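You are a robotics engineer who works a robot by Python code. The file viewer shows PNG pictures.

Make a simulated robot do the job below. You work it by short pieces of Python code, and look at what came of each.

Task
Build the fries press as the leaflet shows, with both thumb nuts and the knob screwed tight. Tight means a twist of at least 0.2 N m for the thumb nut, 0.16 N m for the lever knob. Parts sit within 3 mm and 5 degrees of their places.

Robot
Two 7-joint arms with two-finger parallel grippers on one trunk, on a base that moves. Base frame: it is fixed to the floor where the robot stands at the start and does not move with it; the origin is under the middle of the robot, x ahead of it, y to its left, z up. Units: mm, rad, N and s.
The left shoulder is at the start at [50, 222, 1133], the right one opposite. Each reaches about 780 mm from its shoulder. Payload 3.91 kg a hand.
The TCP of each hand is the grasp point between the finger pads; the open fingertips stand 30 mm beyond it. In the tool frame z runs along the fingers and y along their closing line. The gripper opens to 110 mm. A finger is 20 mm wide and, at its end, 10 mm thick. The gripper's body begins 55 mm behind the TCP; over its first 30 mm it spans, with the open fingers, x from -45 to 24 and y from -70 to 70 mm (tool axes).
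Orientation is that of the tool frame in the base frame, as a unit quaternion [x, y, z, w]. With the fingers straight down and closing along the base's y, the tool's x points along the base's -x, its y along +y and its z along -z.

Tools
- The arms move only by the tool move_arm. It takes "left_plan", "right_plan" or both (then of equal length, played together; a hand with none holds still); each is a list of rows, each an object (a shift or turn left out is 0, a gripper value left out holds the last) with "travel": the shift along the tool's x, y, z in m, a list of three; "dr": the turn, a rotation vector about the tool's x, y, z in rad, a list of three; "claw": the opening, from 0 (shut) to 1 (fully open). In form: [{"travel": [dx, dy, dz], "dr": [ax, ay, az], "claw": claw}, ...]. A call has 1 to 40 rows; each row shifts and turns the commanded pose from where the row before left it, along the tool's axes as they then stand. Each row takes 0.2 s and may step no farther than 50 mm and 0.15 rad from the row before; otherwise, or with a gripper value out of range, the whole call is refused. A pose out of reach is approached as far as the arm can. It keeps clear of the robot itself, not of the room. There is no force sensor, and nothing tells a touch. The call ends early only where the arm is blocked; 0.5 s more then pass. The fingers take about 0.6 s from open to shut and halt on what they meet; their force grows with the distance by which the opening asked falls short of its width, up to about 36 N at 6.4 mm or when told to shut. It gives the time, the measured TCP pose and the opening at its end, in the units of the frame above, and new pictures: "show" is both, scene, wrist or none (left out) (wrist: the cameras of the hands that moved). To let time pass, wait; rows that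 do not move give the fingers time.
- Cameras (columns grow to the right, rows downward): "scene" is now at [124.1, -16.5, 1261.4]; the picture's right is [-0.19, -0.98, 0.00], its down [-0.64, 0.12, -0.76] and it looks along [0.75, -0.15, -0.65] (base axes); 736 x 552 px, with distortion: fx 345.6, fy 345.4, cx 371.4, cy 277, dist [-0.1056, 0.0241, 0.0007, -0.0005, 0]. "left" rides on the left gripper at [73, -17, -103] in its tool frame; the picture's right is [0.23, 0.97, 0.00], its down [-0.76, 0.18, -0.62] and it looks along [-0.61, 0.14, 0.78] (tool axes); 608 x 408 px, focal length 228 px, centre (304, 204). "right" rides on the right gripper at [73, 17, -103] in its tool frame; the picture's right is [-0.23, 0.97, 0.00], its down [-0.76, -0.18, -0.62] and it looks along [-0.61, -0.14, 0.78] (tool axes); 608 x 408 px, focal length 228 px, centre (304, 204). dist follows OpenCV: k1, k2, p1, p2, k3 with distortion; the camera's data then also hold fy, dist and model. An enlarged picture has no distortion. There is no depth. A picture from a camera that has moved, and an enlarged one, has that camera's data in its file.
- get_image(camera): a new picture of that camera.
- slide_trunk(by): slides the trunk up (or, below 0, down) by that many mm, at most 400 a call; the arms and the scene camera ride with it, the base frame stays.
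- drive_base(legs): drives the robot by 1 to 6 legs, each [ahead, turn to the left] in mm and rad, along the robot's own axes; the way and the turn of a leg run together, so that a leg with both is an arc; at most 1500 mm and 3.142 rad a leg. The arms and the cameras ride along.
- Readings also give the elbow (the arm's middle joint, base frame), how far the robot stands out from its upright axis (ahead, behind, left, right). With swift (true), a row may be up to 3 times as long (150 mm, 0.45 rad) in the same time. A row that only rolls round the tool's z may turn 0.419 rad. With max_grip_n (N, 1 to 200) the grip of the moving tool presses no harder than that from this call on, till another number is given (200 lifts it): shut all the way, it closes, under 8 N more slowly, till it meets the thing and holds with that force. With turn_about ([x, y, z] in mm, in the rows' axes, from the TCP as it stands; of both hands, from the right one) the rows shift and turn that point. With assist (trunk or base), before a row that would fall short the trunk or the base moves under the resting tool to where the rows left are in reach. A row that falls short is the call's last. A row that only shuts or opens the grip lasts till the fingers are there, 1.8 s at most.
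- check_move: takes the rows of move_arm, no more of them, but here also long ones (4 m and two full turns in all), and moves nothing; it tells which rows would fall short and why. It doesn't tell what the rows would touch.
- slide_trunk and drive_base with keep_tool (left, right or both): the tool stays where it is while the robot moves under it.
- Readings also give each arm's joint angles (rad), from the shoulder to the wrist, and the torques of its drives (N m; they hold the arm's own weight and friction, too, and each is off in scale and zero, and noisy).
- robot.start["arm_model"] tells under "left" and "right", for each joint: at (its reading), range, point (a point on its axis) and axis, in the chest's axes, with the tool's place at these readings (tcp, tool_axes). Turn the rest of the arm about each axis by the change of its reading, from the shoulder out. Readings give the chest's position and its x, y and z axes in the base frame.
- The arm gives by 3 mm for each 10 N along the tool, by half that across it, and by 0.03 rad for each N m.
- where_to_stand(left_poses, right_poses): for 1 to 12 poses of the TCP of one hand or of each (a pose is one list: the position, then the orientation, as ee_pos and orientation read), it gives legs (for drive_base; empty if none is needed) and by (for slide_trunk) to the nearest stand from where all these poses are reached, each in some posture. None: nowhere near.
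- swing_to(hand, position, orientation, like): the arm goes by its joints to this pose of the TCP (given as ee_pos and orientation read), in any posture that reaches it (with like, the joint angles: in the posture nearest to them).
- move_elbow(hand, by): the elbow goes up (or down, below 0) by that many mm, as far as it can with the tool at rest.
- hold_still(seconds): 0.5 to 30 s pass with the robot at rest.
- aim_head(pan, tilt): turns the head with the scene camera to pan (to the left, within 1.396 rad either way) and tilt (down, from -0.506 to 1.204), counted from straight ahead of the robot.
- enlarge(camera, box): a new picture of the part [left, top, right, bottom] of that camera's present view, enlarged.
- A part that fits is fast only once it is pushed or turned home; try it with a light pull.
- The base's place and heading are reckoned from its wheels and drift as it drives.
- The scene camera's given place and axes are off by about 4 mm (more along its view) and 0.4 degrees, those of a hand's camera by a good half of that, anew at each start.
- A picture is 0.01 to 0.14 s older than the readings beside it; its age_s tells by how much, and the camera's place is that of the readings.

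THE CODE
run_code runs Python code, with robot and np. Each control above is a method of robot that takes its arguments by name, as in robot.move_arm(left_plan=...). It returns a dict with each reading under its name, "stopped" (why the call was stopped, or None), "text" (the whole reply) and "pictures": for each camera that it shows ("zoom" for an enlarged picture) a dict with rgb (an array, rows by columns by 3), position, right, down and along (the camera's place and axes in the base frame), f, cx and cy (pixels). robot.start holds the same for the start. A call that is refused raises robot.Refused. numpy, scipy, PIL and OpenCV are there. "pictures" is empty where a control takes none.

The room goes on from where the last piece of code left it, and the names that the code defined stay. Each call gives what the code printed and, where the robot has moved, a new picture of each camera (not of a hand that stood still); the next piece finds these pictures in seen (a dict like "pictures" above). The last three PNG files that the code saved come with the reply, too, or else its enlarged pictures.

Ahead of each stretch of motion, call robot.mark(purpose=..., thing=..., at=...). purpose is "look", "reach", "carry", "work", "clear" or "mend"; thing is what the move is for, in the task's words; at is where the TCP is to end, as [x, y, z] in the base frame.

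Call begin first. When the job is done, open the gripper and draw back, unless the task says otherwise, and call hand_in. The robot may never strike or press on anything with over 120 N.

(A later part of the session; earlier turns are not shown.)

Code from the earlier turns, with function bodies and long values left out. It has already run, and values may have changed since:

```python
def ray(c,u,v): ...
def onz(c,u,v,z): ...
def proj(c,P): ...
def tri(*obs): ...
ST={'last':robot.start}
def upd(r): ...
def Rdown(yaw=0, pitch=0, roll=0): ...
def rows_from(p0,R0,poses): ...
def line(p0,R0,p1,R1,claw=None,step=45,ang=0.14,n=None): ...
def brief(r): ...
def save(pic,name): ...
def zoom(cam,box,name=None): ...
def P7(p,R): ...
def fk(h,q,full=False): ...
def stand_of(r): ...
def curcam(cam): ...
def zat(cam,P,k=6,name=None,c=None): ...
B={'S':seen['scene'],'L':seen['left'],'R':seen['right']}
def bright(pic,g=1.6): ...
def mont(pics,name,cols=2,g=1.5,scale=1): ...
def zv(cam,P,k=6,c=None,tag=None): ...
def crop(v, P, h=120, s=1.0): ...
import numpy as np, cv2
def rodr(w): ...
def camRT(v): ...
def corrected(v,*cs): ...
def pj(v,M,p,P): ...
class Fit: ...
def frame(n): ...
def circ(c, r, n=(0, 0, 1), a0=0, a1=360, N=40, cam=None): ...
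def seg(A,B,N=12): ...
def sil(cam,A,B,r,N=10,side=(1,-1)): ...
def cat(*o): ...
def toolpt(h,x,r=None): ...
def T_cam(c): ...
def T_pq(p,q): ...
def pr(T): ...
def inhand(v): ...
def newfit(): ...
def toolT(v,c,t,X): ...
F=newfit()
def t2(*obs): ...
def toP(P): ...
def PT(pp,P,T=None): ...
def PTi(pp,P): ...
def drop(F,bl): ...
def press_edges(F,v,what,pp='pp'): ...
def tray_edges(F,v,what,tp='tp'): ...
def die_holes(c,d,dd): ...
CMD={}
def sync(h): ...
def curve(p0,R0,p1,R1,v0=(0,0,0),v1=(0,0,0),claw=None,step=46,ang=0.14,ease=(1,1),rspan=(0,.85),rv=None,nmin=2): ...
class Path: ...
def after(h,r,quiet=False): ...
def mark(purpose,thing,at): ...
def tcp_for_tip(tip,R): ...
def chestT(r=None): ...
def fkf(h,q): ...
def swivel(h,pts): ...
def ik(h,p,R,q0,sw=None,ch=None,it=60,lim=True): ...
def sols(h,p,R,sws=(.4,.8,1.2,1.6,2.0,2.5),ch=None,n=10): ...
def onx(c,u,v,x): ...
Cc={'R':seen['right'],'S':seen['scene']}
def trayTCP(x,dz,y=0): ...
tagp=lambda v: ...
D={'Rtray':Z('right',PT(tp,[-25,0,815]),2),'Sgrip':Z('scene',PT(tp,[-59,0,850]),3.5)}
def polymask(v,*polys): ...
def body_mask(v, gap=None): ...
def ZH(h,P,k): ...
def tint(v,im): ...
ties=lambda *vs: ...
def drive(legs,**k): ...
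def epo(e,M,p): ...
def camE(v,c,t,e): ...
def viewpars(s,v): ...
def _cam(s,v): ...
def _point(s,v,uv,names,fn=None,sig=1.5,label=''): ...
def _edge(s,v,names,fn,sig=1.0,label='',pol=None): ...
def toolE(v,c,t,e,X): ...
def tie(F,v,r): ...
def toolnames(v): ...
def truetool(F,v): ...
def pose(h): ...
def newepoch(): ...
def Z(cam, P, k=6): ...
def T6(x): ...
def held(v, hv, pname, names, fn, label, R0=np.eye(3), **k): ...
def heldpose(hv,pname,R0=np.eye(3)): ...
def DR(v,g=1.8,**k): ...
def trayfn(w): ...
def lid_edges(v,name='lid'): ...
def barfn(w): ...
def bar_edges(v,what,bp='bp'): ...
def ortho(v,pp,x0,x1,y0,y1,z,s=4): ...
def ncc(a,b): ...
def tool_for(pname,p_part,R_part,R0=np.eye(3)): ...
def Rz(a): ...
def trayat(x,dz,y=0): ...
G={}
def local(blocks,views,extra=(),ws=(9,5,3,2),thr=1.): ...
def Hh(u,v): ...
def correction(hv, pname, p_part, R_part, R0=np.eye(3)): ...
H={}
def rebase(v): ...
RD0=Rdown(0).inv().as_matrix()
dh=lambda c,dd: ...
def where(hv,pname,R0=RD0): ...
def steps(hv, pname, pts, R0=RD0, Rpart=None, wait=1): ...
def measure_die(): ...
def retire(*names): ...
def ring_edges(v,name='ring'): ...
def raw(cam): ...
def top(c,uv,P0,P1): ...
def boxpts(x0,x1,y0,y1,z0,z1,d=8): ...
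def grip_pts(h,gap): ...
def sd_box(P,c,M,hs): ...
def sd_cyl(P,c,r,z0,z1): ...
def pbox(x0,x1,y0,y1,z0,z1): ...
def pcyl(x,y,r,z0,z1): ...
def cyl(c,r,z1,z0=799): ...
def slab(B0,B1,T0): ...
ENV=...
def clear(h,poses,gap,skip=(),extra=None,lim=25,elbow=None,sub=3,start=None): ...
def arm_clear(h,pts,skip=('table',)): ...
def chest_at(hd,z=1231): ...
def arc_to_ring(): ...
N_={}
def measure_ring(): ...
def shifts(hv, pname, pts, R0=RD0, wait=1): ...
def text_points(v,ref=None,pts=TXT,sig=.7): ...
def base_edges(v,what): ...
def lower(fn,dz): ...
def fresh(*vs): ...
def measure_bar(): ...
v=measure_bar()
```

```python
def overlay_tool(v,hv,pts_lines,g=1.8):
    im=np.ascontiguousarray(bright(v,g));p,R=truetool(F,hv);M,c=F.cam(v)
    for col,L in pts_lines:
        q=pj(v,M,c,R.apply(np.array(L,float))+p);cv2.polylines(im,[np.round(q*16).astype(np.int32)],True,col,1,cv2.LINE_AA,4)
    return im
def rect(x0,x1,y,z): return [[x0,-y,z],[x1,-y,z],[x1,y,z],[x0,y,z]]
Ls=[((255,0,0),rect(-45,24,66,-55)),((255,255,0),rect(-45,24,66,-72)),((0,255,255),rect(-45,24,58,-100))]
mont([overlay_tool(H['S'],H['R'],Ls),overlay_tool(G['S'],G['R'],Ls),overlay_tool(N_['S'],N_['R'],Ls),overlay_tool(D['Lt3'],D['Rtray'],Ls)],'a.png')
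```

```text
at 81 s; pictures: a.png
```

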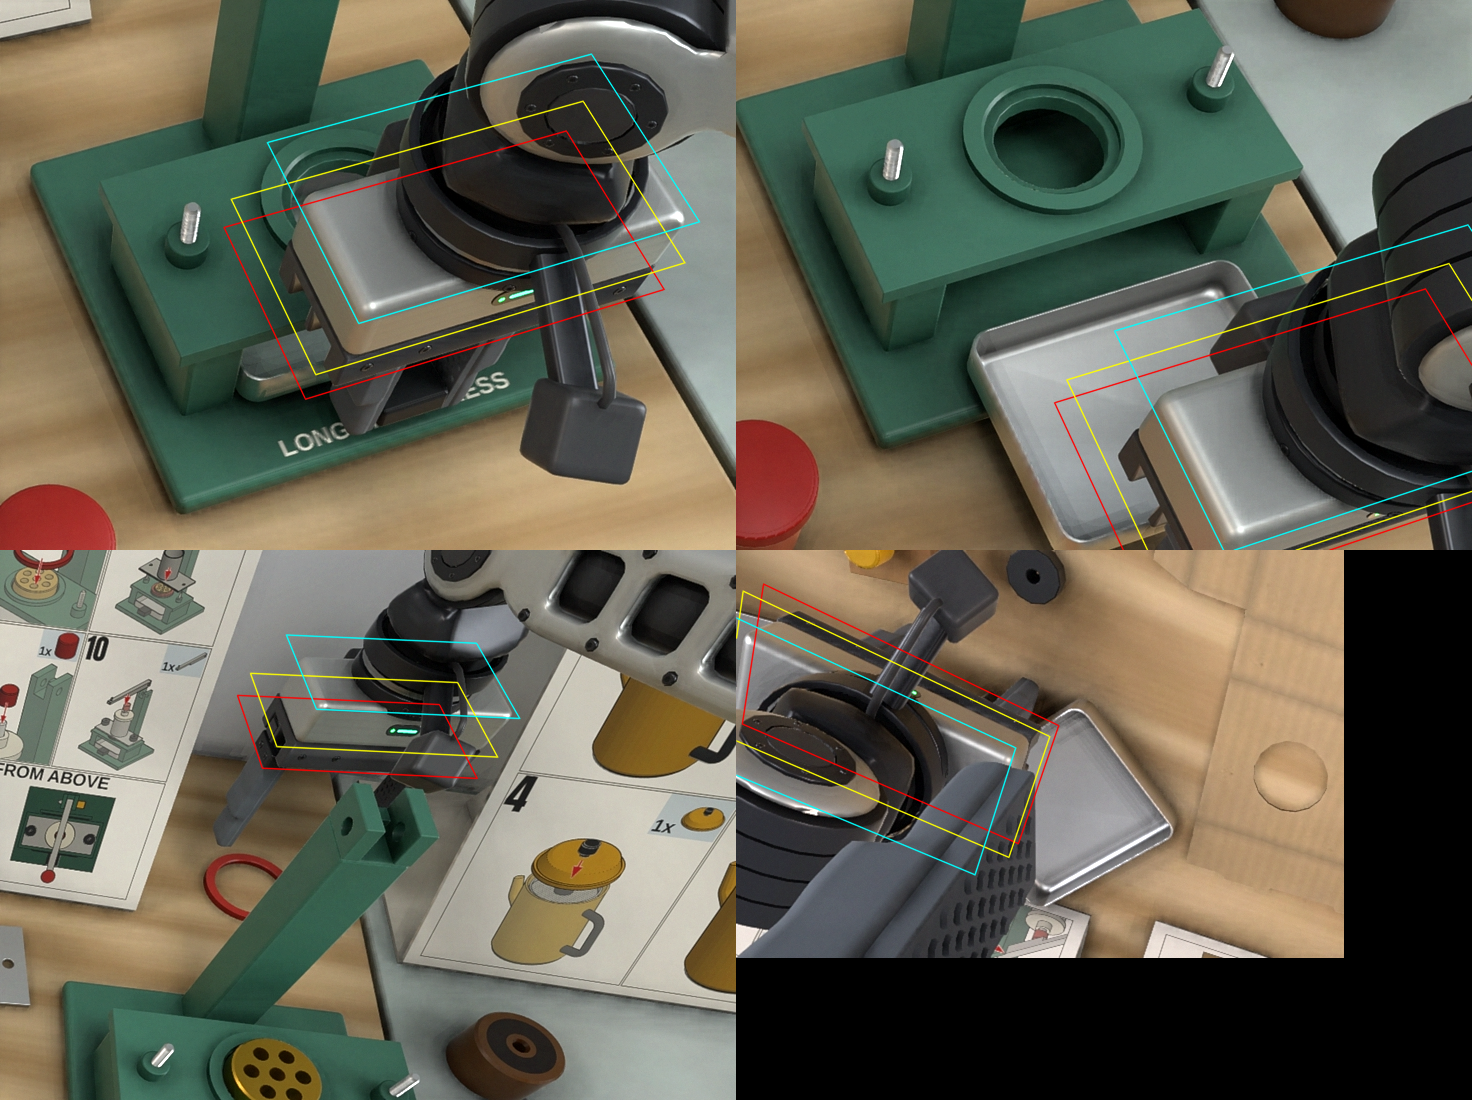

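```python
def grip_pts(h,gap):
    g=gap/2;o=[];s=1 if h=='right' else -1
    for sg in (1,-1):
        o+=[('finger',boxpts(-10,10,sg*g,sg*(g+10),5,30,5),0),('finger',boxpts(-11.5,11.5,sg*g,sg*(g+15),-55,5,6),0)]
    w=max(61,g+15)
    o+=[('body',boxpts(-24,24,-w,w,-75,-55),0),('body',boxpts(-24,24,-58,58,-103,-75),0),('body',boxpts(-45,-24,-26,26,-103,-55),0)]
    th=np.linspace(0,2*np.pi,24,endpoint=False)
    o+=[('flange',np.array([[43*np.cos(t),43*np.sin(t),z] for t in th for z in (-108,-120,-135,-150)]),0),('wrist',np.array([[0,0,-190.]]),52),('camera',np.array([[82,19*s,-114.]]),27),('bracket',np.array([[50,12*s,-135.],[65,15*s,-130]]),16)]
    return o
drop(F,[b for b in F.blocks if 'bih' in b['names']])
for k in ('Rnut2','Rpin','Rlid'): D[k]['tag']='right24.9'
def gon(c,ap,ang,n=12,N=3,sel=None):
    o=[]
    for k in range(n):
        a=ang+2*np.pi*k/n;u=np.array([np.cos(a),np.sin(a),0]);w=np.array([-u[1],u[0],0]);h=ap*np.tan(np.pi/n)*.7
        if sel is None or sel(u): o.append(seg(c+u*ap-w*h,c+u*ap+w*h,N))
    return cat(*o)
def nut_far(cam,c,ap,ang,k=5):
    # the k top edges that face away from the camera
    d=c-cam;a0=np.arctan2(d[1],d[0]);j=np.round((a0-ang)/(np.pi/6));o=[]
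    for i in range(-(k//2),k//2+1):
        a=ang+(j+i)*np.pi/6;u=np.array([np.cos(a),np.sin(a),0]);w=np.array([-u[1],u[0],0]);h=ap*.268*.75;o.append(seg(c+u*ap-w*h,c+u*ap+w*h,5))
    return cat(*o)
vv=F.fix(D['Rnut2']);c2=F.x['nut2'].copy();print(c2,F.x['nut1'])
V=np.array([onz(vv,u-1216,w,c2[2]-.5) for u,w in ((1547,22),(1477,36),(1422,94),(1400,173),(1414,252),(1455,307),(1514,329),(1574,319),(1624,276),(1653,206),(1651,127),(1613,56))]);cc=V.mean(0);print(cc,np.linalg.norm(V-cc,axis=1),np.degrees(np.arctan2(*(V-cc)[:,[1,0]].T))%30)
T_={};T_['Snut1']=Z('scene',F.x['nut1'],6);T_['Snut2']=Z('scene',F.x['nut2'],6);T_['Lnut1']=Z('left',F.x['nut1'],6);T_['Lnut2']=Z('left',F.x['nut2'],6)
mont([crop(T_['Snut1'],F.x['nut1'],100,2),crop(T_['Lnut1'],F.x['nut1'],100,2),crop(T_['Snut2'],F.x['nut2'],100,2),crop(Cc['Rnut2'],F.x['nut2'],100,2)],'a.png',cols=4,g=2.5)
```

```text
[ 744.18  -182.019  816.944] [ 607.509 -195.017  816.971]
[ 744.257 -180.748  816.444] [13.378 13.382 13.362 13.427 13.493 13.54  13.279 13.388 13.374 13.287 13.308 13.379] [12.666 11.761 12.057 12.028 12.851 12.395 12.93  12.851 12.28  12.51  12.069 12.552]
at 81 s; pictures: a.png
```

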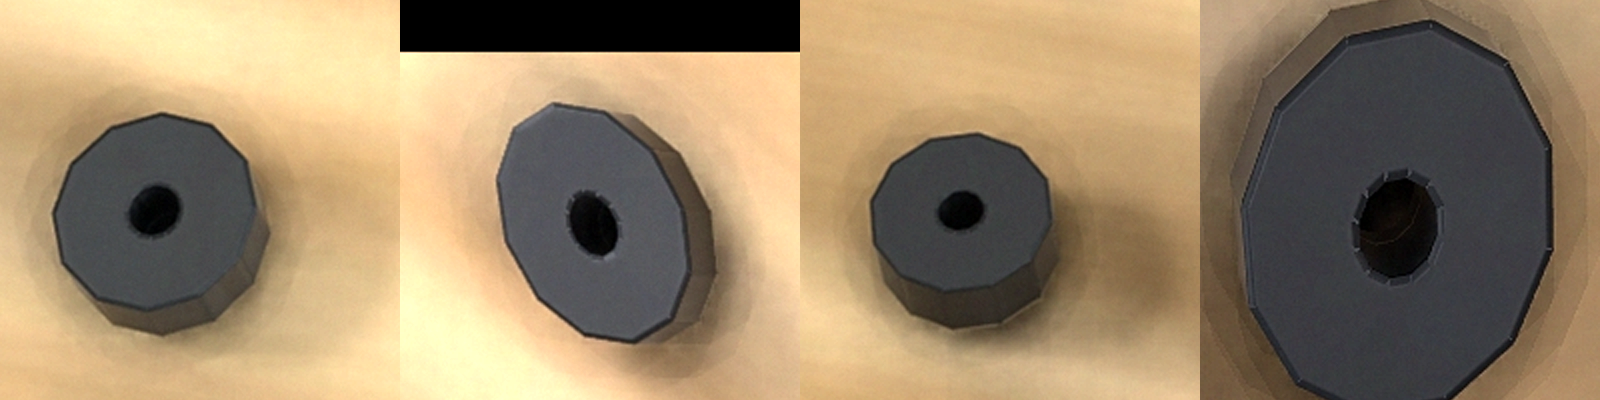

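```python
F.par('nutd',[13.0,3.1,12],[.5,.5,5])
v1=F.fix(crop(T_['Snut1'],F.x['nut1'],100,2));c1=F.x['nut1'].copy()
V=np.array([onz(v1,u,w,c1[2]-.5) for u,w in ((161,113),(213,124),(247,160),(110,128),(69,166),(53,214))]);print(np.degrees(np.arctan2(*(V-onz(v1,154,211,c1[2]-.5))[:,[1,0]].T))%30)
a1=np.radians(np.median(np.degrees(np.arctan2(*(V-onz(v1,154,211,c1[2]-.5))[:,[1,0]].T))%30)+15)
F.par('na1',[a1*1000]);F.par('na2',[np.radians(-2.6)*1000])
def nut_edges(v,n,low=False):
    o=[F.edge(v,['nut'+n,'na'+n,'nutd'],lambda c,p,a,d:nut_far(c,p-[0,0,.5],d[0],a[0]/1000),label='nutTop'+n)]
    if low: o+=[F.edge(v,['nut'+n,'na'+n,'nutd'],lambda c,p,a,d:nut_far(2*p-c,p-[0,0,d[2]],d[0],a[0]/1000,3),label='nutLow'+n)]
    return o
nn=sum([nut_edges(x,'1',True) for x in (T_['Snut1'],T_['Lnut1'],B['Snut1'],B['Rnut1'])],[])+sum([nut_edges(x,'2',True) for x in (T_['Snut2'],T_['Lnut2'],B['Snut2'],B['Lnut2'],Cc['Rnut2'])],[])+nut_edges(D['Rnut2'],'2')
F.refine((8,5,3),free=['nut1','nut2','na1','na2','nutd','t_right24.9',tagp(T_['Lnut1'])],blocks=nn+[b for b in F.blocks if b['label'] in('nut1','nut2')]);F.report(nn,lim=.6);F.solve(it=3);F.show('nut1','nut2','na1','na2','nutd','zt','pp','stud')
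mont([DR(x) for x in (T_['Snut1'],Cc['Rnut2'],D['Rnut2'],B['Rnut1'])],'a.png',cols=4,scale=.6)
```

```text
[20.932 19.781 19.651 20.741 21.592 20.493]
  scene81.1 nutTop1 25 / 25 med|r| 0.75 mean -0.59
  scene81.1 nutLow1 15 / 15 med|r| 0.65 mean 0.53
  right16.0 nutLow1 15 / 15 med|r| 0.67 mean -0.60
nut1 [ 607.465 -194.875  816.745] +- [0.47 0.31 0.76]
nut2 [ 744.302 -181.798  816.857] +- [0.49 0.28 0.73]
na1 [620.66] +- [21.83]
na2 [-48.618] +- [15.09]
nutd [13.011  3.1   11.814] +- [0.05 0.5  0.21]
zt [798.42] +- [0.8]
pp [ 819.253 -574.83   184.694] +- [0.49 0.3  0.93]
stud [ 67.022 894.391   2.967   7.96  875.946] +- [0.05 0.69 0.02 0.04 0.64]
at 81 s; pictures: a.png
```

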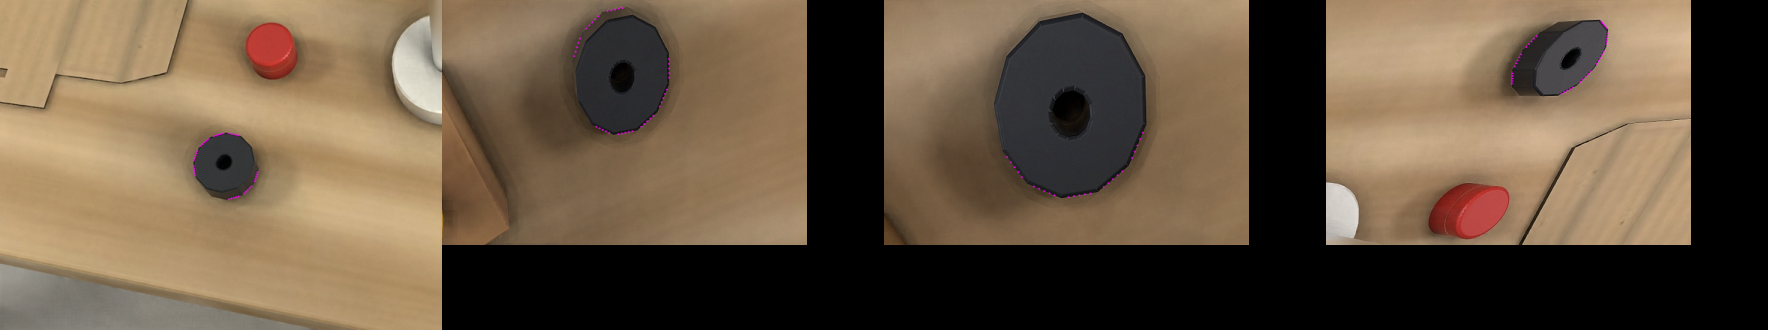

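```python
pp=F.x['pp'].copy();Rpp=Rz(pp[2]/1000)
ENV['barrel']=pcyl(0,0,29,880,950);ENV['plate']=pbox(-35,35,-80,80,876,880)
P=Path('right').grip(72/110).by([0,0,14],n=1).by([-2,0,28],n=1);mark('clear','barrel',P.end[0]);n0=len(P.P)
n2=F.x['nut2'].copy();Rn2=Rdown(F.x['na2'][0]/1000+np.pi/6);gN=n2+[0,0,30-11]
P.curve(gN+[0,0,32],Rn2,v0=(-25,40,60),v1=(0,-40,150),step=44,claw=40/110,ease=(0,1),rspan=(.15,.7)).wait()
clear('right',P.P[n0-1:]+[(gN,Rn2)],45,skip=('nut2','table'))
r=Path('right');r.P=P.P[:n0];r.go(quiet=True)
P2=Path('right');P2.P=P.P[n0:];mark('reach','thumb nut',gN)
if 'short' not in P2.check()['text']: r=P2.go()
```

```text
clearance: finger-pinblock 1 (row 14), finger-barrel 7 (row 0), finger-pin 14 (row 11)
13 rows: every row is in reach
t 85.4 right [ 741.947 -179.571  863.7  ] err [-2.4  2.2 -4.2] [ 4. -1. -0.] gap 39.7 
  q [1.089, 0.201, -1.532, 1.466, 1.107, -1.47, 1.326] tq [12.64, -0.71, 4.81, 2.44, -0.14, 0.04, -0.02] elbow [790.7, -463.4, 1092.9] chest z 1230.4 stopped: None
at 85 s; pictures: scene, right
```

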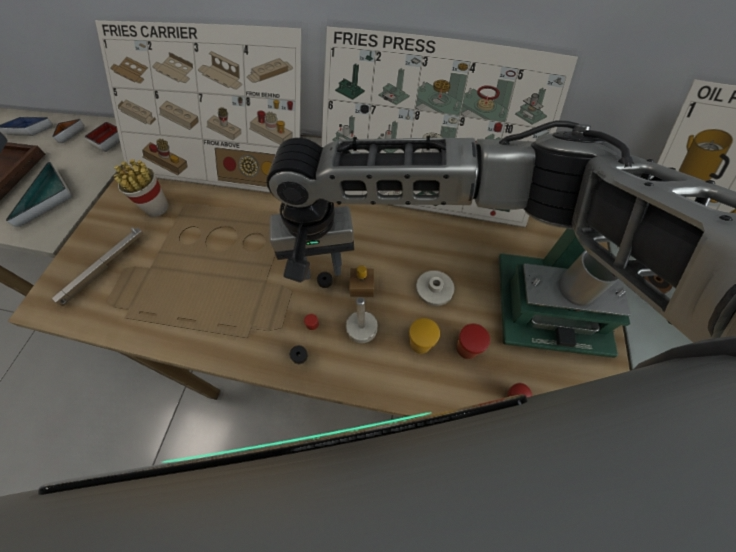

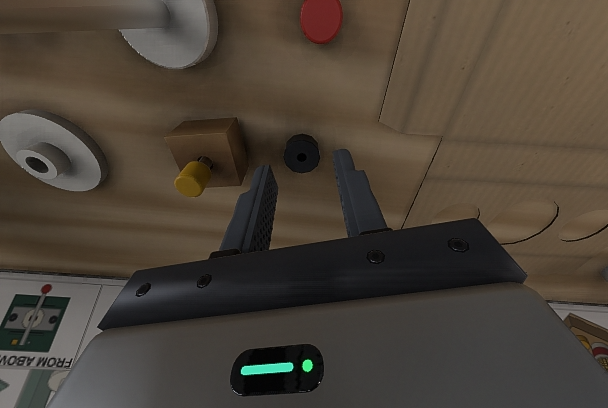

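```python
U={};U['R']=ZH('right',F.x['nut2'],6);U['Rlid']=Z('right',F.x['lid']-[0,0,10],3.5);U['Rpin']=Z('right',F.x['pin']-[0,0,25],3.5);U['Rcap']=Z('right',F.x['cap'],5);U['Rpl']=Z('right',[684.5,-271,815],2.5)
new=nut_edges(U['R'],'2',True)+lid_edges(U['Rlid'])
local(new,[U['R']],ws=(25,14,8,4,2));F.report(new);p,R=truetool(F,U['R']);print(p,CMD['right'][0],gN,(R*Rn2.inv()).as_rotvec())
mont([DR(U['R'],2.2),DR(U['Rlid']),U['Rpin'],U['Rcap']],'a.png',g=2)
```

```text
right85.4 nutTop2 25 / 25 med|r| 0.09 mean 0.13
  right85.4 nutLow2 15 / 15 med|r| 0.15 mean 0.14
  right85.4 lidHole 24 / 24 med|r| 0.15 mean -0.16
  right85.4 lidBoss 16 / 16 med|r| 0.08 mean 0.06
  right85.4 lidTop 42 / 48 med|r| 0.17 mean 0.21
[ 743.913 -180.169  864.746] [ 744.302 -181.798  867.857] [ 744.302 -181.798  835.857] [-0.004 -0.002 -0.   ]
at 85 s; pictures: a.png
```

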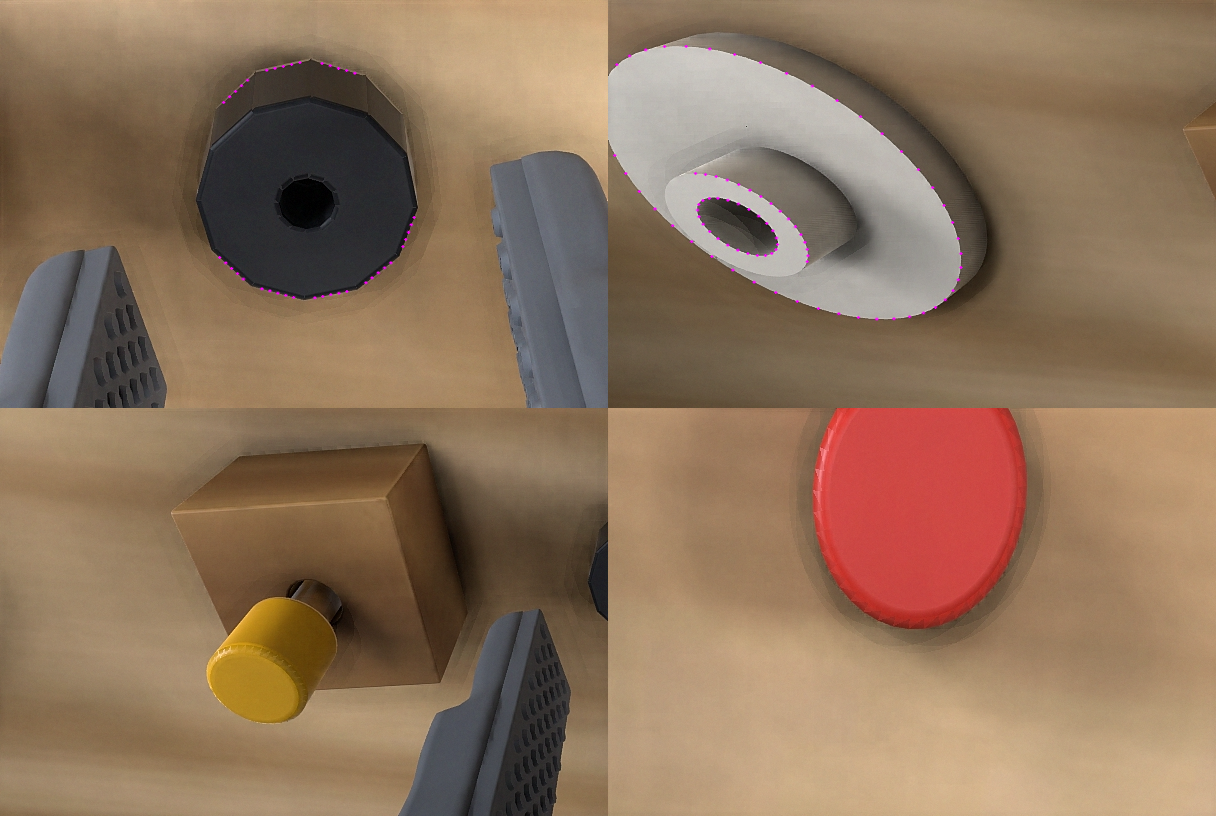

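```python
vf=F.fix(U['Rpin']);blk=np.array([onz(vf,u,w-408,830) for u,w in ((172,513),(387,498),(440,683))]);print(blk,[Rn2.inv().apply(b-gN) for b in blk])
rebase(U['R']);P=Path('right')
for dz in (17,6,0): P.line(gN+[0,0,dz],Rn2,n=1,claw=36/110)
mark('reach','thumb nut',gN);r=P.wait().go()
v=ZH('right',F.x['nut2'],6);vl=Z('right',F.x['lid']-[0,0,10],3);new=nut_edges(v,'2',True)+lid_edges(vl);local(new,[v],ws=(25,14,8,4,2));F.report(new,lim=.4)
p,R=truetool(F,v);print('nut in tool',R.inv().apply(F.x['nut2']-p));mont([DR(v,2.2)],'a.png',cols=1)
```

```text
[[ 744.982 -269.79   830.   ]
 [ 732.744 -232.634  830.   ]
 [ 770.128 -220.538  830.   ]] [array([ 39.636, -78.562,   5.857]), array([ 33.527, -39.923,   5.857]), array([ -5.25 , -46.262,   5.857])]
t 86.3 right [ 745.548 -181.268  837.3  ] err [1.2 0.5 1.4] [-6. -1. -0.] gap 35.5 
  q [1.044, 0.197, -1.55, 1.414, 1.07, -1.41, 1.297] tq [11.72, -0.7, 4.46, 2.62, -0.14, 0.01, 0.0] elbow [785.2, -463.3, 1080.5] chest z 1230.4 stopped: None
nut in tool [ 1.383  0.809 20.721]
at 86 s; pictures: scene, right, a.png
```

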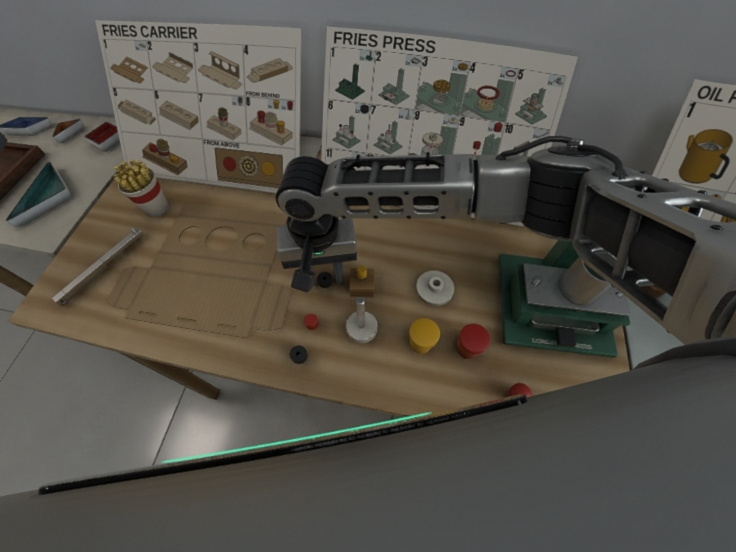

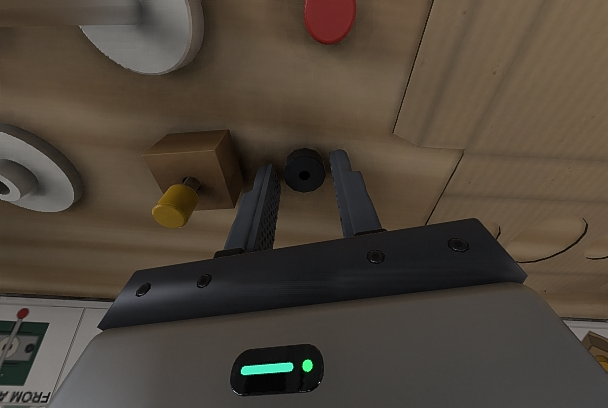

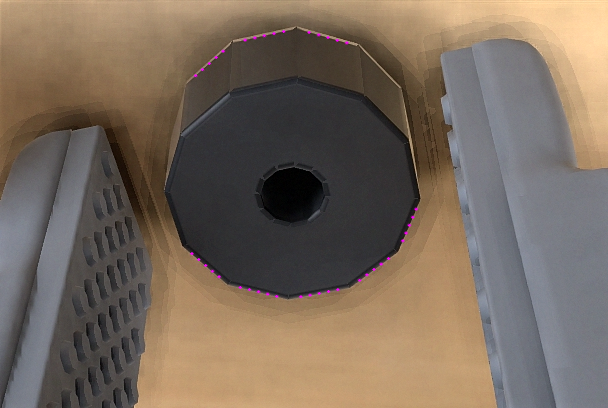

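```python
r=Path('right').by(R.apply([1.3,.5,1.5]),n=1).wait().grip(0).go()
yL0=pp[2]/1000+1.75;RL0=Rdown(yL0);sL=PT(pp,[0,67,0])
tN=sL+[0,0,894.4+18+19.2]
nutpts=[('nut',np.vstack([circ([0,0,z],13.4,N=12)[0] for z in (19,31)]+[circ([0,0,37.5],8,N=12)[0]]),0)]
P=Path('right').by([0,0,10],n=1).by([0,0,30],n=1).curve(tN+[0,0,14],RL0,v0=(0,0,110),v1=Rpp.apply([0,55,75]),step=36,ease=(0,1),rspan=(.05,.85)).wait()
clear('right',P.P[1:],26,extra=nutpts,skip=('nut2','table'));P.check()
for a in (0,-.9,-1.8,-2.7,-3.4,-3.66):
    print(a,end=' ');clear('right',[(sL+[0,0,917],Rdown(yL0+a))],36,skip=('studL','bossL','plate','bridge'))
```

```text
t 87.3 right [ 744.249 -181.869  834.   ] err [ 1.3  0.1 -0.4] [-6. -1. -0.] gap 25.0 
  q [1.04, 0.195, -1.552, 1.412, 1.066, -1.407, 1.297] tq [11.93, -1.43, 4.83, 2.2, -0.07, -0.05, -0.06] elbow [783.4, -462.8, 1078.5] chest z 1230.4 stopped: None
clearance: nut-studL 14 (row 14), finger-pinblock 18 (row 0), finger-studL 23 (row 14), nut-barrel 25 (row 14)
17 rows: every row is in reach
0 clearance: 
-0.9 clearance: finger-barrel 11 (row 0), body-post 18 (row 0), body-barrel 22 (row 0)
-1.8 clearance: finger-barrel 5 (row 0), body-barrel 22 (row 0)
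-2.7 clearance: finger-barrel 14 (row 0), body-barrel 22 (row 0)
-3.4 clearance: body-post 21 (row 0), body-barrel 22 (row 0)
-3.66 clearance: body-post 13 (row 0), body-barrel 22 (row 0), finger-barrel 23 (row 0)
at 87 s; pictures: scene, right
```

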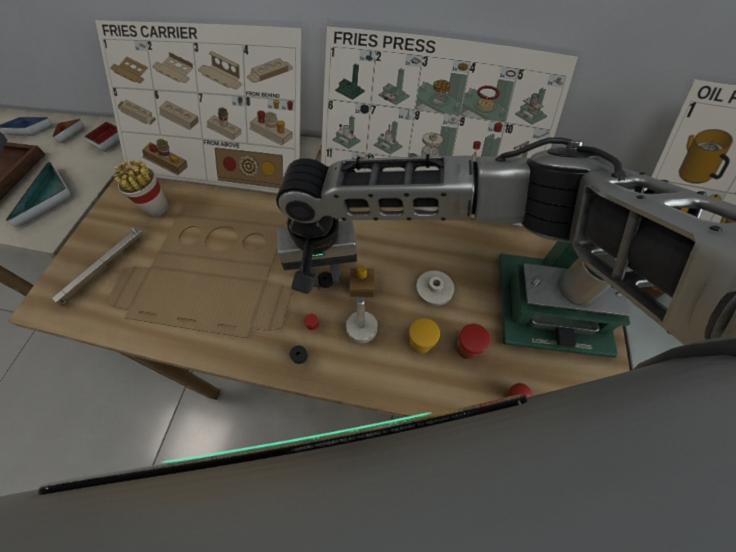

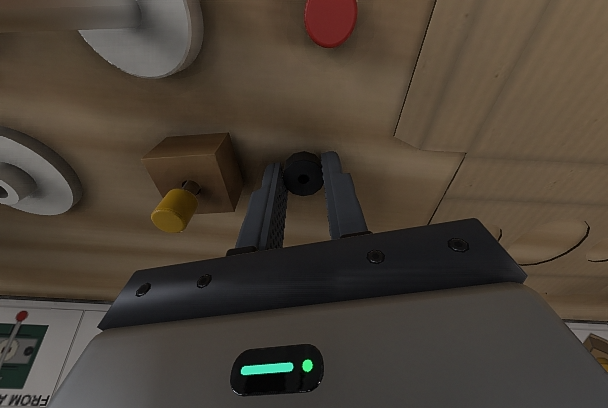

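```python
retire('nut2');mark('carry','thumb nut',tN);r=P.go();print([l for l in r['text'].split('\n') if 'allow' in l])
```

```text
t 91.0 right [ 807.876 -509.625  946.6  ] err [ 0.9 -0.7  1. ] [ 4. -5.  2.] gap 25.0 
  q [1.141, 1.422, -1.511, 2.262, 1.285, -1.326, -0.541] tq [6.21, 3.46, 4.22, 1.53, -0.1, -0.15, 0.0] elbow [737.6, -780.8, 1208.5] chest z 1235.2 stopped: None
["right joints allow a turn about the tool's z of: [3.491, -2.443]"]
at 91 s; pictures: scene, right
```

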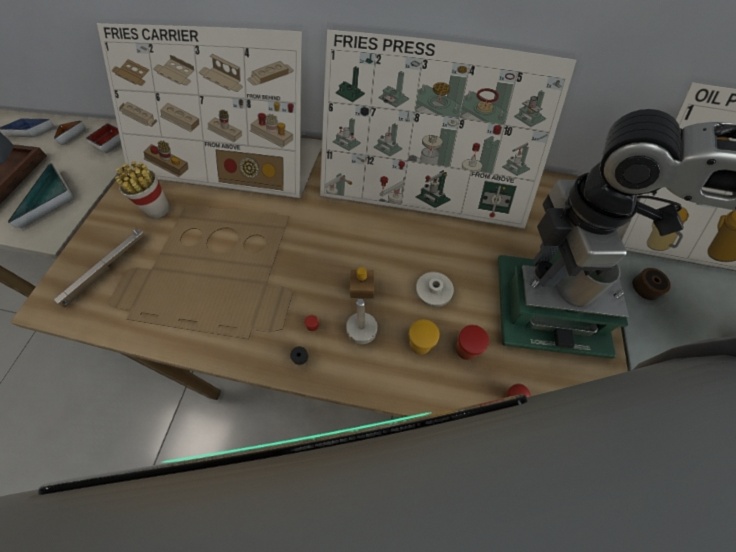

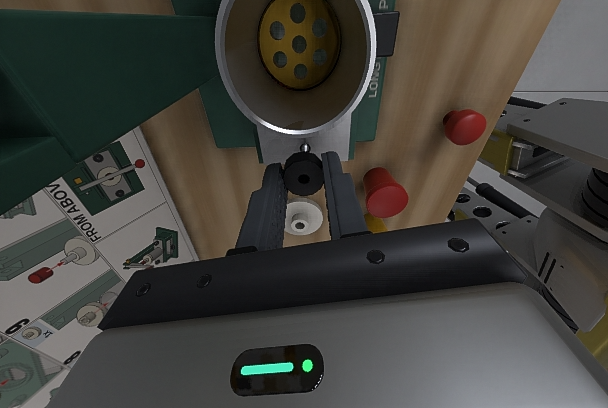

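```python
V_={};V_['Rn']=ZH('right',toolpt('right',[0,0,36]),5);V_['R']=ZH('right',sL+[0,0,880],2);V_['S']=Z('scene',sL+[0,0,900],6)
F.par('nih',[0,0,19.2,0,0,0],[2,.5,2,30,30,30]);F.par('bp2',pp,[1.5,1.5,20]);F.par('plz',[880.0],.3)
def plate_edges(v,what):
    def mk(w):
        def fn(cam,p,d,z):
            f=lower(barfn(w[:-1]),4) if w.endswith('_') else barfn(w)
            P,T=f(PTi(p,cam)-[0,0,z[0]],d);return PT(p,P+[0,0,z[0]],T)
        return fn
    return [F.edge(v,['bp2','bard','plz'],mk(w),label='pl'+w) for w in what.split()]
def nut_held(v,hv,name='nih',top=5,low=3):
    o=[]
    if top: o+=[held(v,hv,name,['nutd'],lambda c,d:nut_far(c,np.array([0,0,-.5]),d[0],0,top),'nutTop',RD0)]
    if low: o+=[held(v,hv,name,['nutd'],lambda c,d:nut_far(-c,np.array([0,0,-d[2]]),d[0],0,low),'nutLow',RD0)]
    return o
nt=nut_held(V_['Rn'],V_['R'],top=3)+nut_held(V_['S'],V_['R'],top=0,low=3)
new=press_edges(F,V_['R'],'brL brF brB')+plate_edges(V_['R'],'L F B')+press_edges(F,V_['S'],'brL brF')+plate_edges(V_['S'],'L_ F')
def stud_edges(v,sg,z0=882,z1=891): return [F.edge(v,['pp','stud'],lambda cam,p,s:PT(p,*sil(PTi(p,cam),[0,sg*s[0],z0],[0,sg*s[0],z1],s[2],N=8)),label='stud')]
new+=stud_edges(V_['Rn'],1)+stud_edges(V_['S'],1)
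mont([DR(V_['Rn'],2),DR(V_['R'],2),DR(V_['S'],2)],'a.png',cols=3,scale=.9)
```

```text
at 91 s; pictures: a.png
```

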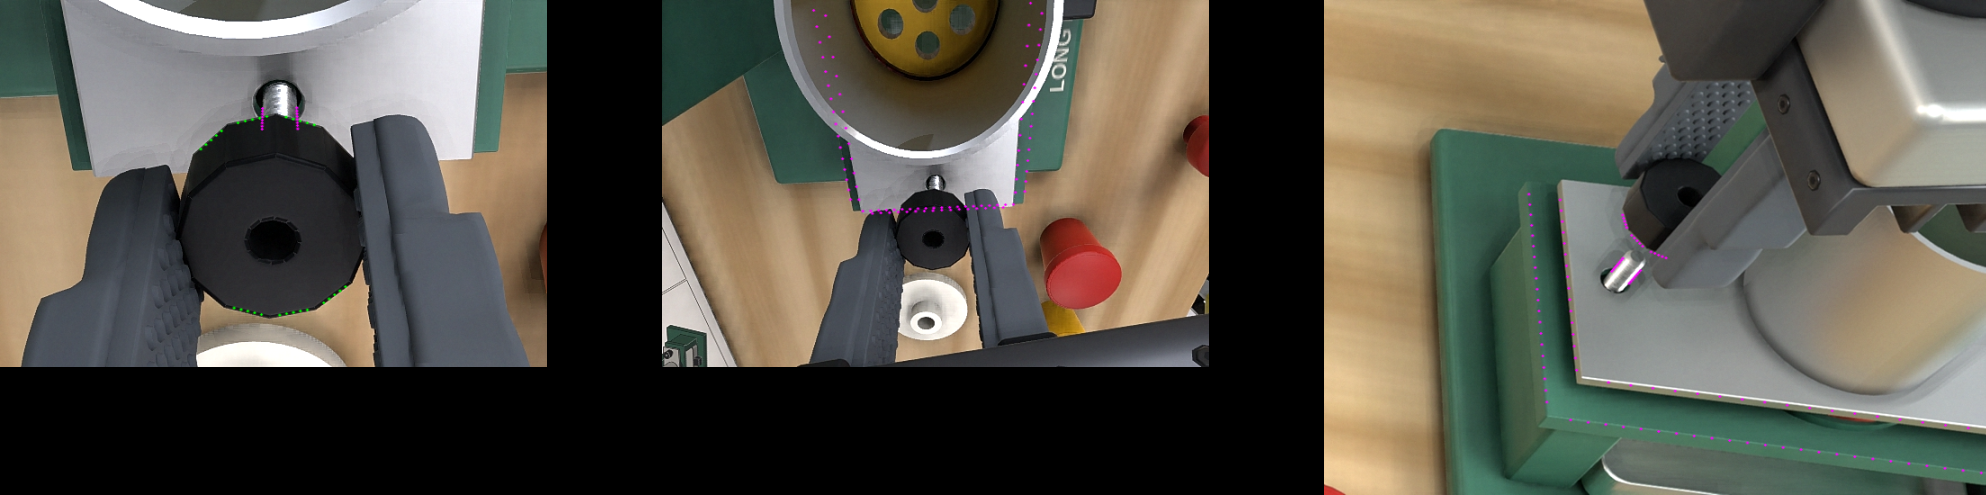

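```python
def pseg(v,A_,B_,N=12,label='seg',names=(),pose_='pp'):
    # A_, B_: functions of the named parameters, in the frame pose_
    return F.edge(v,[pose_]+list(names),lambda cam,p,*a:PT(p,*seg(A_(*a),B_(*a),N)),label=label)
def end_edges(v,sg,y0=52):
    o=[]
    for sx in (-1,1):
        o+=[pseg(v,lambda b,sx=sx:[sx*b[0],sg*y0,b[2]],lambda b,sx=sx:[sx*b[0],sg*(b[1]-3),b[2]],12,'br%d'%sx,['bridge']),
            pseg(v,lambda d,z,sx=sx:[sx*d[5],sg*y0,z[0]],lambda d,z,sx=sx:[sx*d[5],sg*(d[6]-3),z[0]],12,'pl%d'%sx,['bard','plz'],'bp2')]
    o+=[pseg(v,lambda d,z:[-33,sg*d[6],z[0]],lambda d,z:[33,sg*d[6],z[0]],40,'plEnd',['bard','plz'],'bp2')]
    return o
def nut_hole(v,hv,name='nih'): return [held(v,hv,name,['nutd'],lambda c,d:circ([0,0,-.9],d[1],N=24),'nutHole',RD0)]
def measure_nut(sg,first=False,lidv=True,low_s=3):
    sp=PT(F.x['pp'],[0,67*sg,0]);vn=ZH('right',toolpt('right',[0,0,38]),4.5);s=Z('scene',sp+[0,0,900],6);vl=ZH('right',F.x['lid'],4) if lidv else None
    fresh(vn,s);drop(F,[b for b in F.blocks if 'nih' in b['names']]);F.par('nih',F.x['nih'],[2,.5,2,15,15,30])
    zn=truetool(F,vn)[0][2]-37
    nt=nut_held(vn,vn,top=3)+nut_hole(vn,vn)
    new=end_edges(vn,sg)+press_edges(F,s,'brL brF' if sg>0 else 'brF')+plate_edges(s,'L_ F' if sg>0 else 'F R')+stud_edges(s,sg,882,888)+(lid_edges(vl) if lidv else [])
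    if zn>900: new+=stud_edges(vn,sg,879,883)
    local(new+nt,[vn,s],['nih','bp2','nutd'],ws=(14,8,4,2));F.report(new+nt,lim=.6);F.show('nih','nutd');print('plate',PTi(F.x['pp'],[*F.x['bp2'][:2],0]),F.x['bp2'][2]-F.x['pp'][2])
    p,R=heldpose(vn,'nih',RD0);print('nut foot from stud',PTi(F.x['pp'],p+R.apply([0,0,-18]))-[0,67*sg,0],'tilt',R.apply([0,0,1])[:2])
    chk=nut_held(s,vn,top=0,low=low_s)+nut_hole(s,vn)
    mont([DR(vn,2.2),DR(s,2.2)],'a.png',cols=2);drop(F,chk);return vn,s
F.x['nutd'][1]=3.3
v,s_=measure_nut(1)
```

```text
right91.0 pl-1 12 / 12 med|r| 0.65 mean -0.66
  right91.0 pl1 12 / 12 med|r| 0.64 mean 0.64
  right91.0 plEnd 11 / 40 med|r| 0.95 mean -0.85
  zero nutHole 24 / 24 med|r| 0.88 mean -0.17
nih [ 0.636 -0.002 17.655 -2.593 20.017  0.741] +- [ 0.21  0.09  0.36 11.58 10.69 20.97]
nutd [13.001  3.259 11.831] +- [0.02 0.07 0.07]
plate [0.553 0.103 0.   ] 2.4918740152213275
nut foot from stud [  1.155  -2.15  910.802] tilt [-0.006  0.015]
at 91 s; pictures: a.png
```

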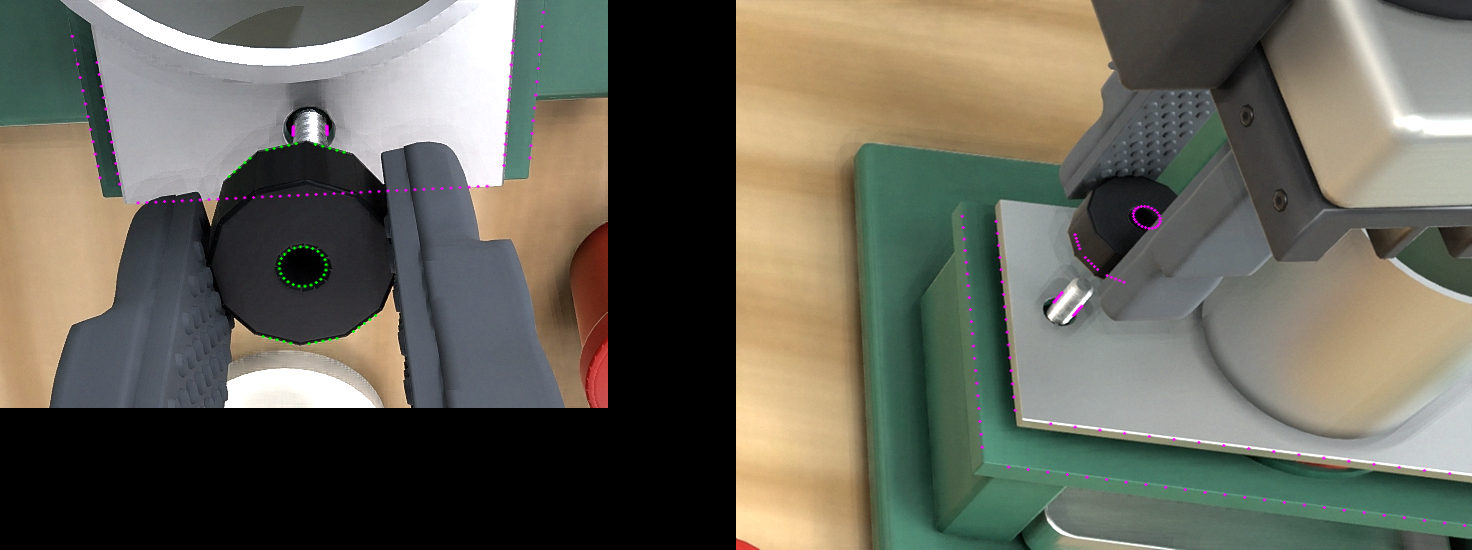

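```python
def measure_nut(sg,lidv=True,low_s=3,sel=None):
    sp=PT(F.x['pp'],[0,67*sg,0]);vn=ZH('right',toolpt('right',[0,0,38]),4.5);s=Z('scene',sp+[0,0,900],6);vl=ZH('right',F.x['lid'],4) if lidv else None
    fresh(vn,s);drop(F,[b for b in F.blocks if 'nih' in b['names']]);F.par('nih',F.x['nih'],[2,.5,2,5,5,30]);F.prior['nih'][0][3:5]=0
    zn=truetool(F,vn)[0][2]-37
    nt=nut_held(vn,vn,top=5)
    ns=[held(s,vn,'nih',['nutd'],lambda c,d:circ([0,0,-.6],3.4,N=16),'nutHole',RD0,sig=1.5)]+([held(s,vn,'nih',['nutd'],sel,'nutS',RD0)] if sel else [])
    new=end_edges(vn,sg)+press_edges(F,s,'brL brF' if sg>0 else 'brF')+plate_edges(s,'L_ F' if sg>0 else 'F R')+stud_edges(s,sg,882,888)+(lid_edges(vl) if lidv else [])
    if zn>900: new+=stud_edges(vn,sg,879,883)
    local(new+nt,[vn,s],['nih','bp2'],ws=(14,8,4));local(new+nt+ns,[vn,s],['nih','bp2'],ws=(6,4,2));F.report(new+nt+ns,lim=.6);F.show('nih');print('plate',PTi(F.x['pp'],[*F.x['bp2'][:2],0]),F.x['bp2'][2]-F.x['pp'][2])
    p,R=heldpose(vn,'nih',RD0);print('nut foot from stud',PTi(F.x['pp'],p+R.apply([0,0,-18]))-[0,67*sg,0],'tilt',R.apply([0,0,1])[:2])
    mont([DR(vn,2.2),DR(s,2.2)],'a.png',cols=2);return vn,s
F.x['nih'][:]=[0,0,19.2,0,0,0]
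def selL(c,d):
    P,T=nut_far(-c,np.array([0,0,-d[2]]),d[0],0,3);return P[:10],T[:10]
v,s_=measure_nut(1,sel=selL)
```

```text
right91.0 pl-1 12 / 12 med|r| 0.80 mean -0.81
  right91.0 pl1 12 / 12 med|r| 0.72 mean 0.75
  right91.0 plEnd 11 / 40 med|r| 0.79 mean -0.09
  scene91.0 brF 24 / 32 med|r| 2.02 mean -1.25
  zero nutTop 15 / 25 med|r| 1.30 mean -1.26
  scene91.0 nutHole 15 / 16 med|r| 1.34 mean 1.15
nih [ 0.116 -0.087 19.005  0.295 -0.649  3.399] +- [ 0.12  0.13  0.22  4.95  4.97 22.26]
plate [0.53  0.113 0.   ] 2.2772147254961226
nut foot from stud [  1.134  -1.105 909.348] tilt [-0.001 -0.005]
at 91 s; pictures: a.png
```

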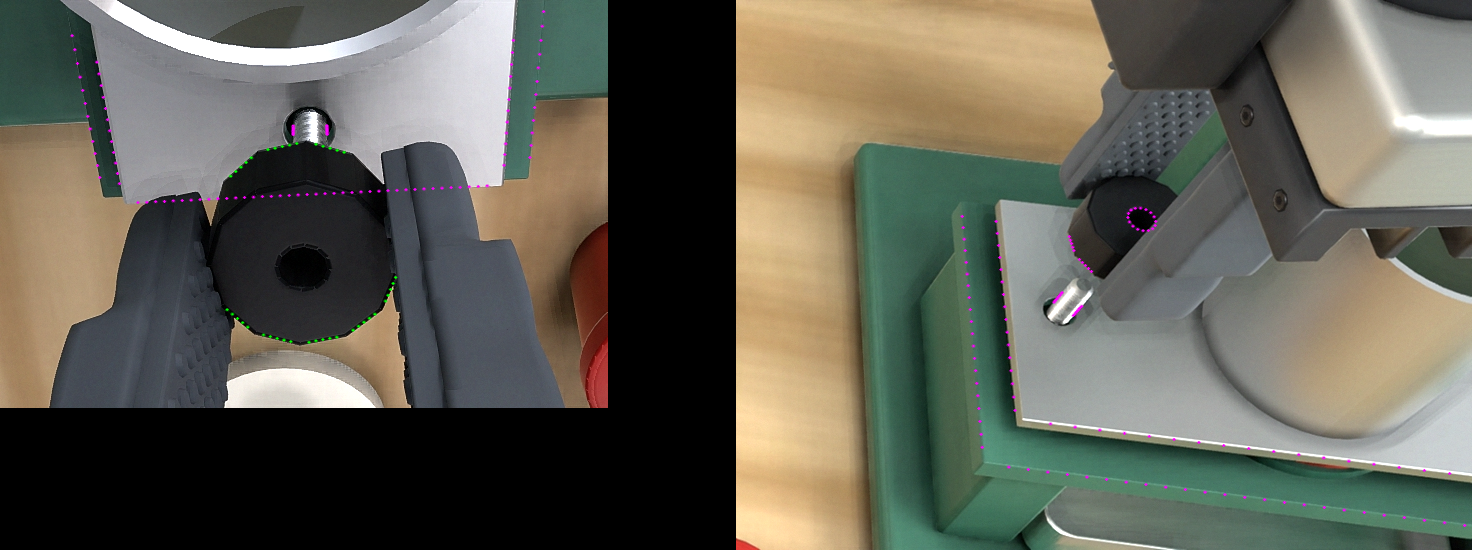

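```python
r=shifts(v,'nih',[[0,67,905+18],[0,67,900+18],[0,67,896.5+18]]).go()
```

```text
t 92.0 right [ 807.075 -508.126  932.2  ] err [ 1.4 -0.1 -0.6] [ 4. -5.  2.] gap 25.0 
  q [1.112, 1.403, -1.531, 2.244, 1.248, -1.295, -0.529] tq [5.74, 3.48, 4.03, 1.22, -0.17, 0.03, 0.0] elbow [744.4, -775.8, 1203.8] chest z 1235.2 stopped: None
at 92 s; pictures: scene, right
```

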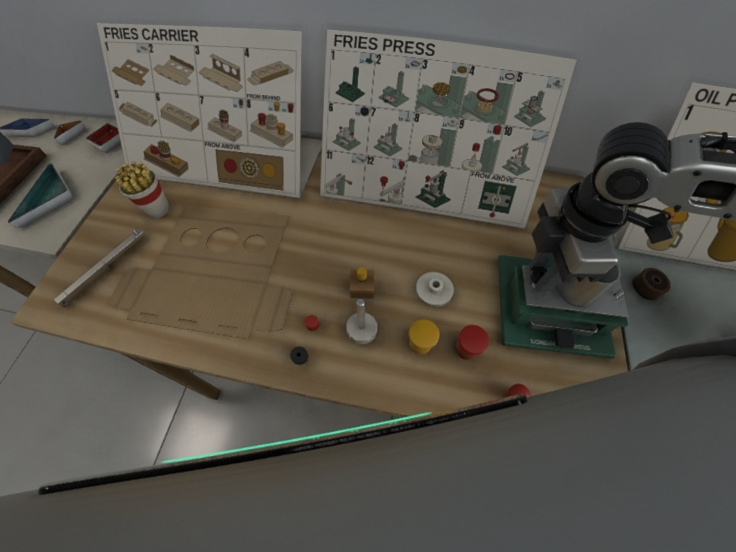

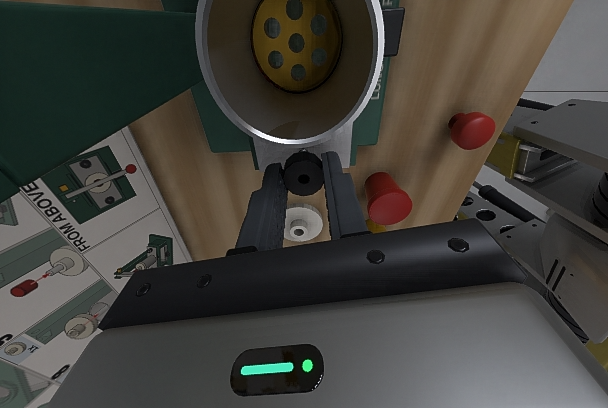

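```python
v,s_=measure_nut(1,sel=selL)
```

```text
right92.0 pl-1 11 / 12 med|r| 1.81 mean -1.83
  right92.0 pl1 12 / 12 med|r| 0.60 mean 0.59
  right92.0 plEnd 0 / 40 med|r| 0.00 mean 0.00
  scene92.0 brF 24 / 32 med|r| 1.82 mean -1.45
  scene92.0 stud 12 / 16 med|r| 1.53 mean 1.04
  zero nutTop 15 / 25 med|r| 1.03 mean -1.01
  scene92.0 nutHole 16 / 16 med|r| 1.22 mean 1.21
nih [ 0.253 -0.04  18.731  0.272 -0.649  5.012] +- [ 0.13  0.13  0.23  4.95  4.97 22.38]
plate [0.483 0.094 0.   ] 1.8640584754715803
nut foot from stud [  0.069   0.484 895.596] tilt [ 0.    -0.005]
at 92 s; pictures: a.png
```

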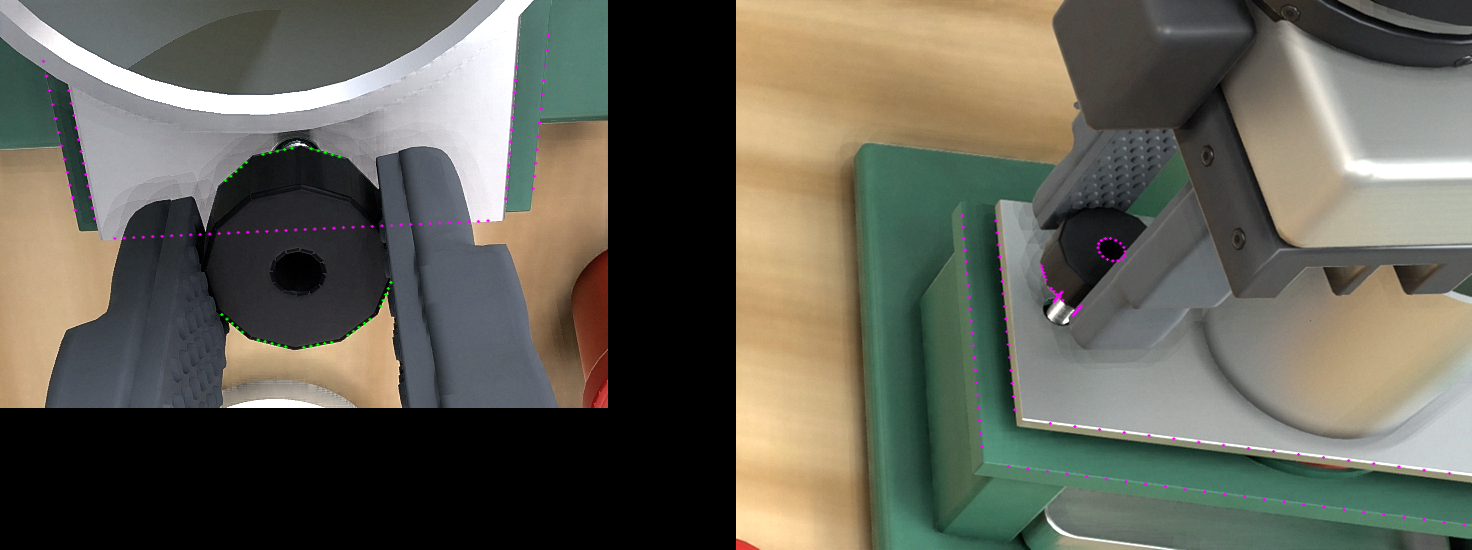

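```python
def force(h,r,ref):
    q=np.array(r[h+'_joint angles']);P,Rm,pts,axs=fkf(h,q);Mc,_=chestT(r);J=np.cross(axs,P-pts)/1000
    d=np.array(r[h+'_joint torques'])-np.array(ref[h+'_joint torques']);w=np.array([1/.4,1/.4,1/.25,1/.25,1/.08,1/.08,0])
    return -Mc@np.linalg.lstsq(J*w[:,None],d*w,rcond=None)[0]
ref=ST['last'];mark('work','thumb nut',sL+[0,0,917])
p0=pose('right')[0]
r=Path('right').by(Rpp.apply([0,-.25,-2.5]),n=1).by([0,0,-2.5],n=1).wait().go(quiet=True);print(pose('right')[0]-p0,force('right',r,ref),r['right_joint torques'])
if force('right',r,ref)[2]<4:
    r=Path('right').by([0,0,-3],n=1).wait().go(quiet=True);print(pose('right')[0]-p0,force('right',r,ref),r['right_joint torques'])
if force('right',r,ref)[2]<4:
    r=Path('right').by([0,0,-3],n=1).wait().go(quiet=True);print(pose('right')[0]-p0,force('right',r,ref),r['right_joint torques'])
print(CMD['right'][0]-p0)
```

```text
[-0.1 -0.2 -4.5] [ 0.016  0.325 -0.743] [5.81, 3.62, 4.2, 1.16, -0.16, -0.03, -0.01]
[-0.2 -0.  -7. ] [ 0.293  0.068 -0.322] [5.9, 3.77, 3.9, 1.41, -0.13, 0.03, -0.02]
[  0.8     0.101 -10.5  ] [ 0.158  0.214 -1.098] [6.0, 3.88, 4.18, 1.29, -0.13, 0.01, -0.02]
[ -1.375  -0.116 -10.447]
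at 94 s; pictures: scene, right
```

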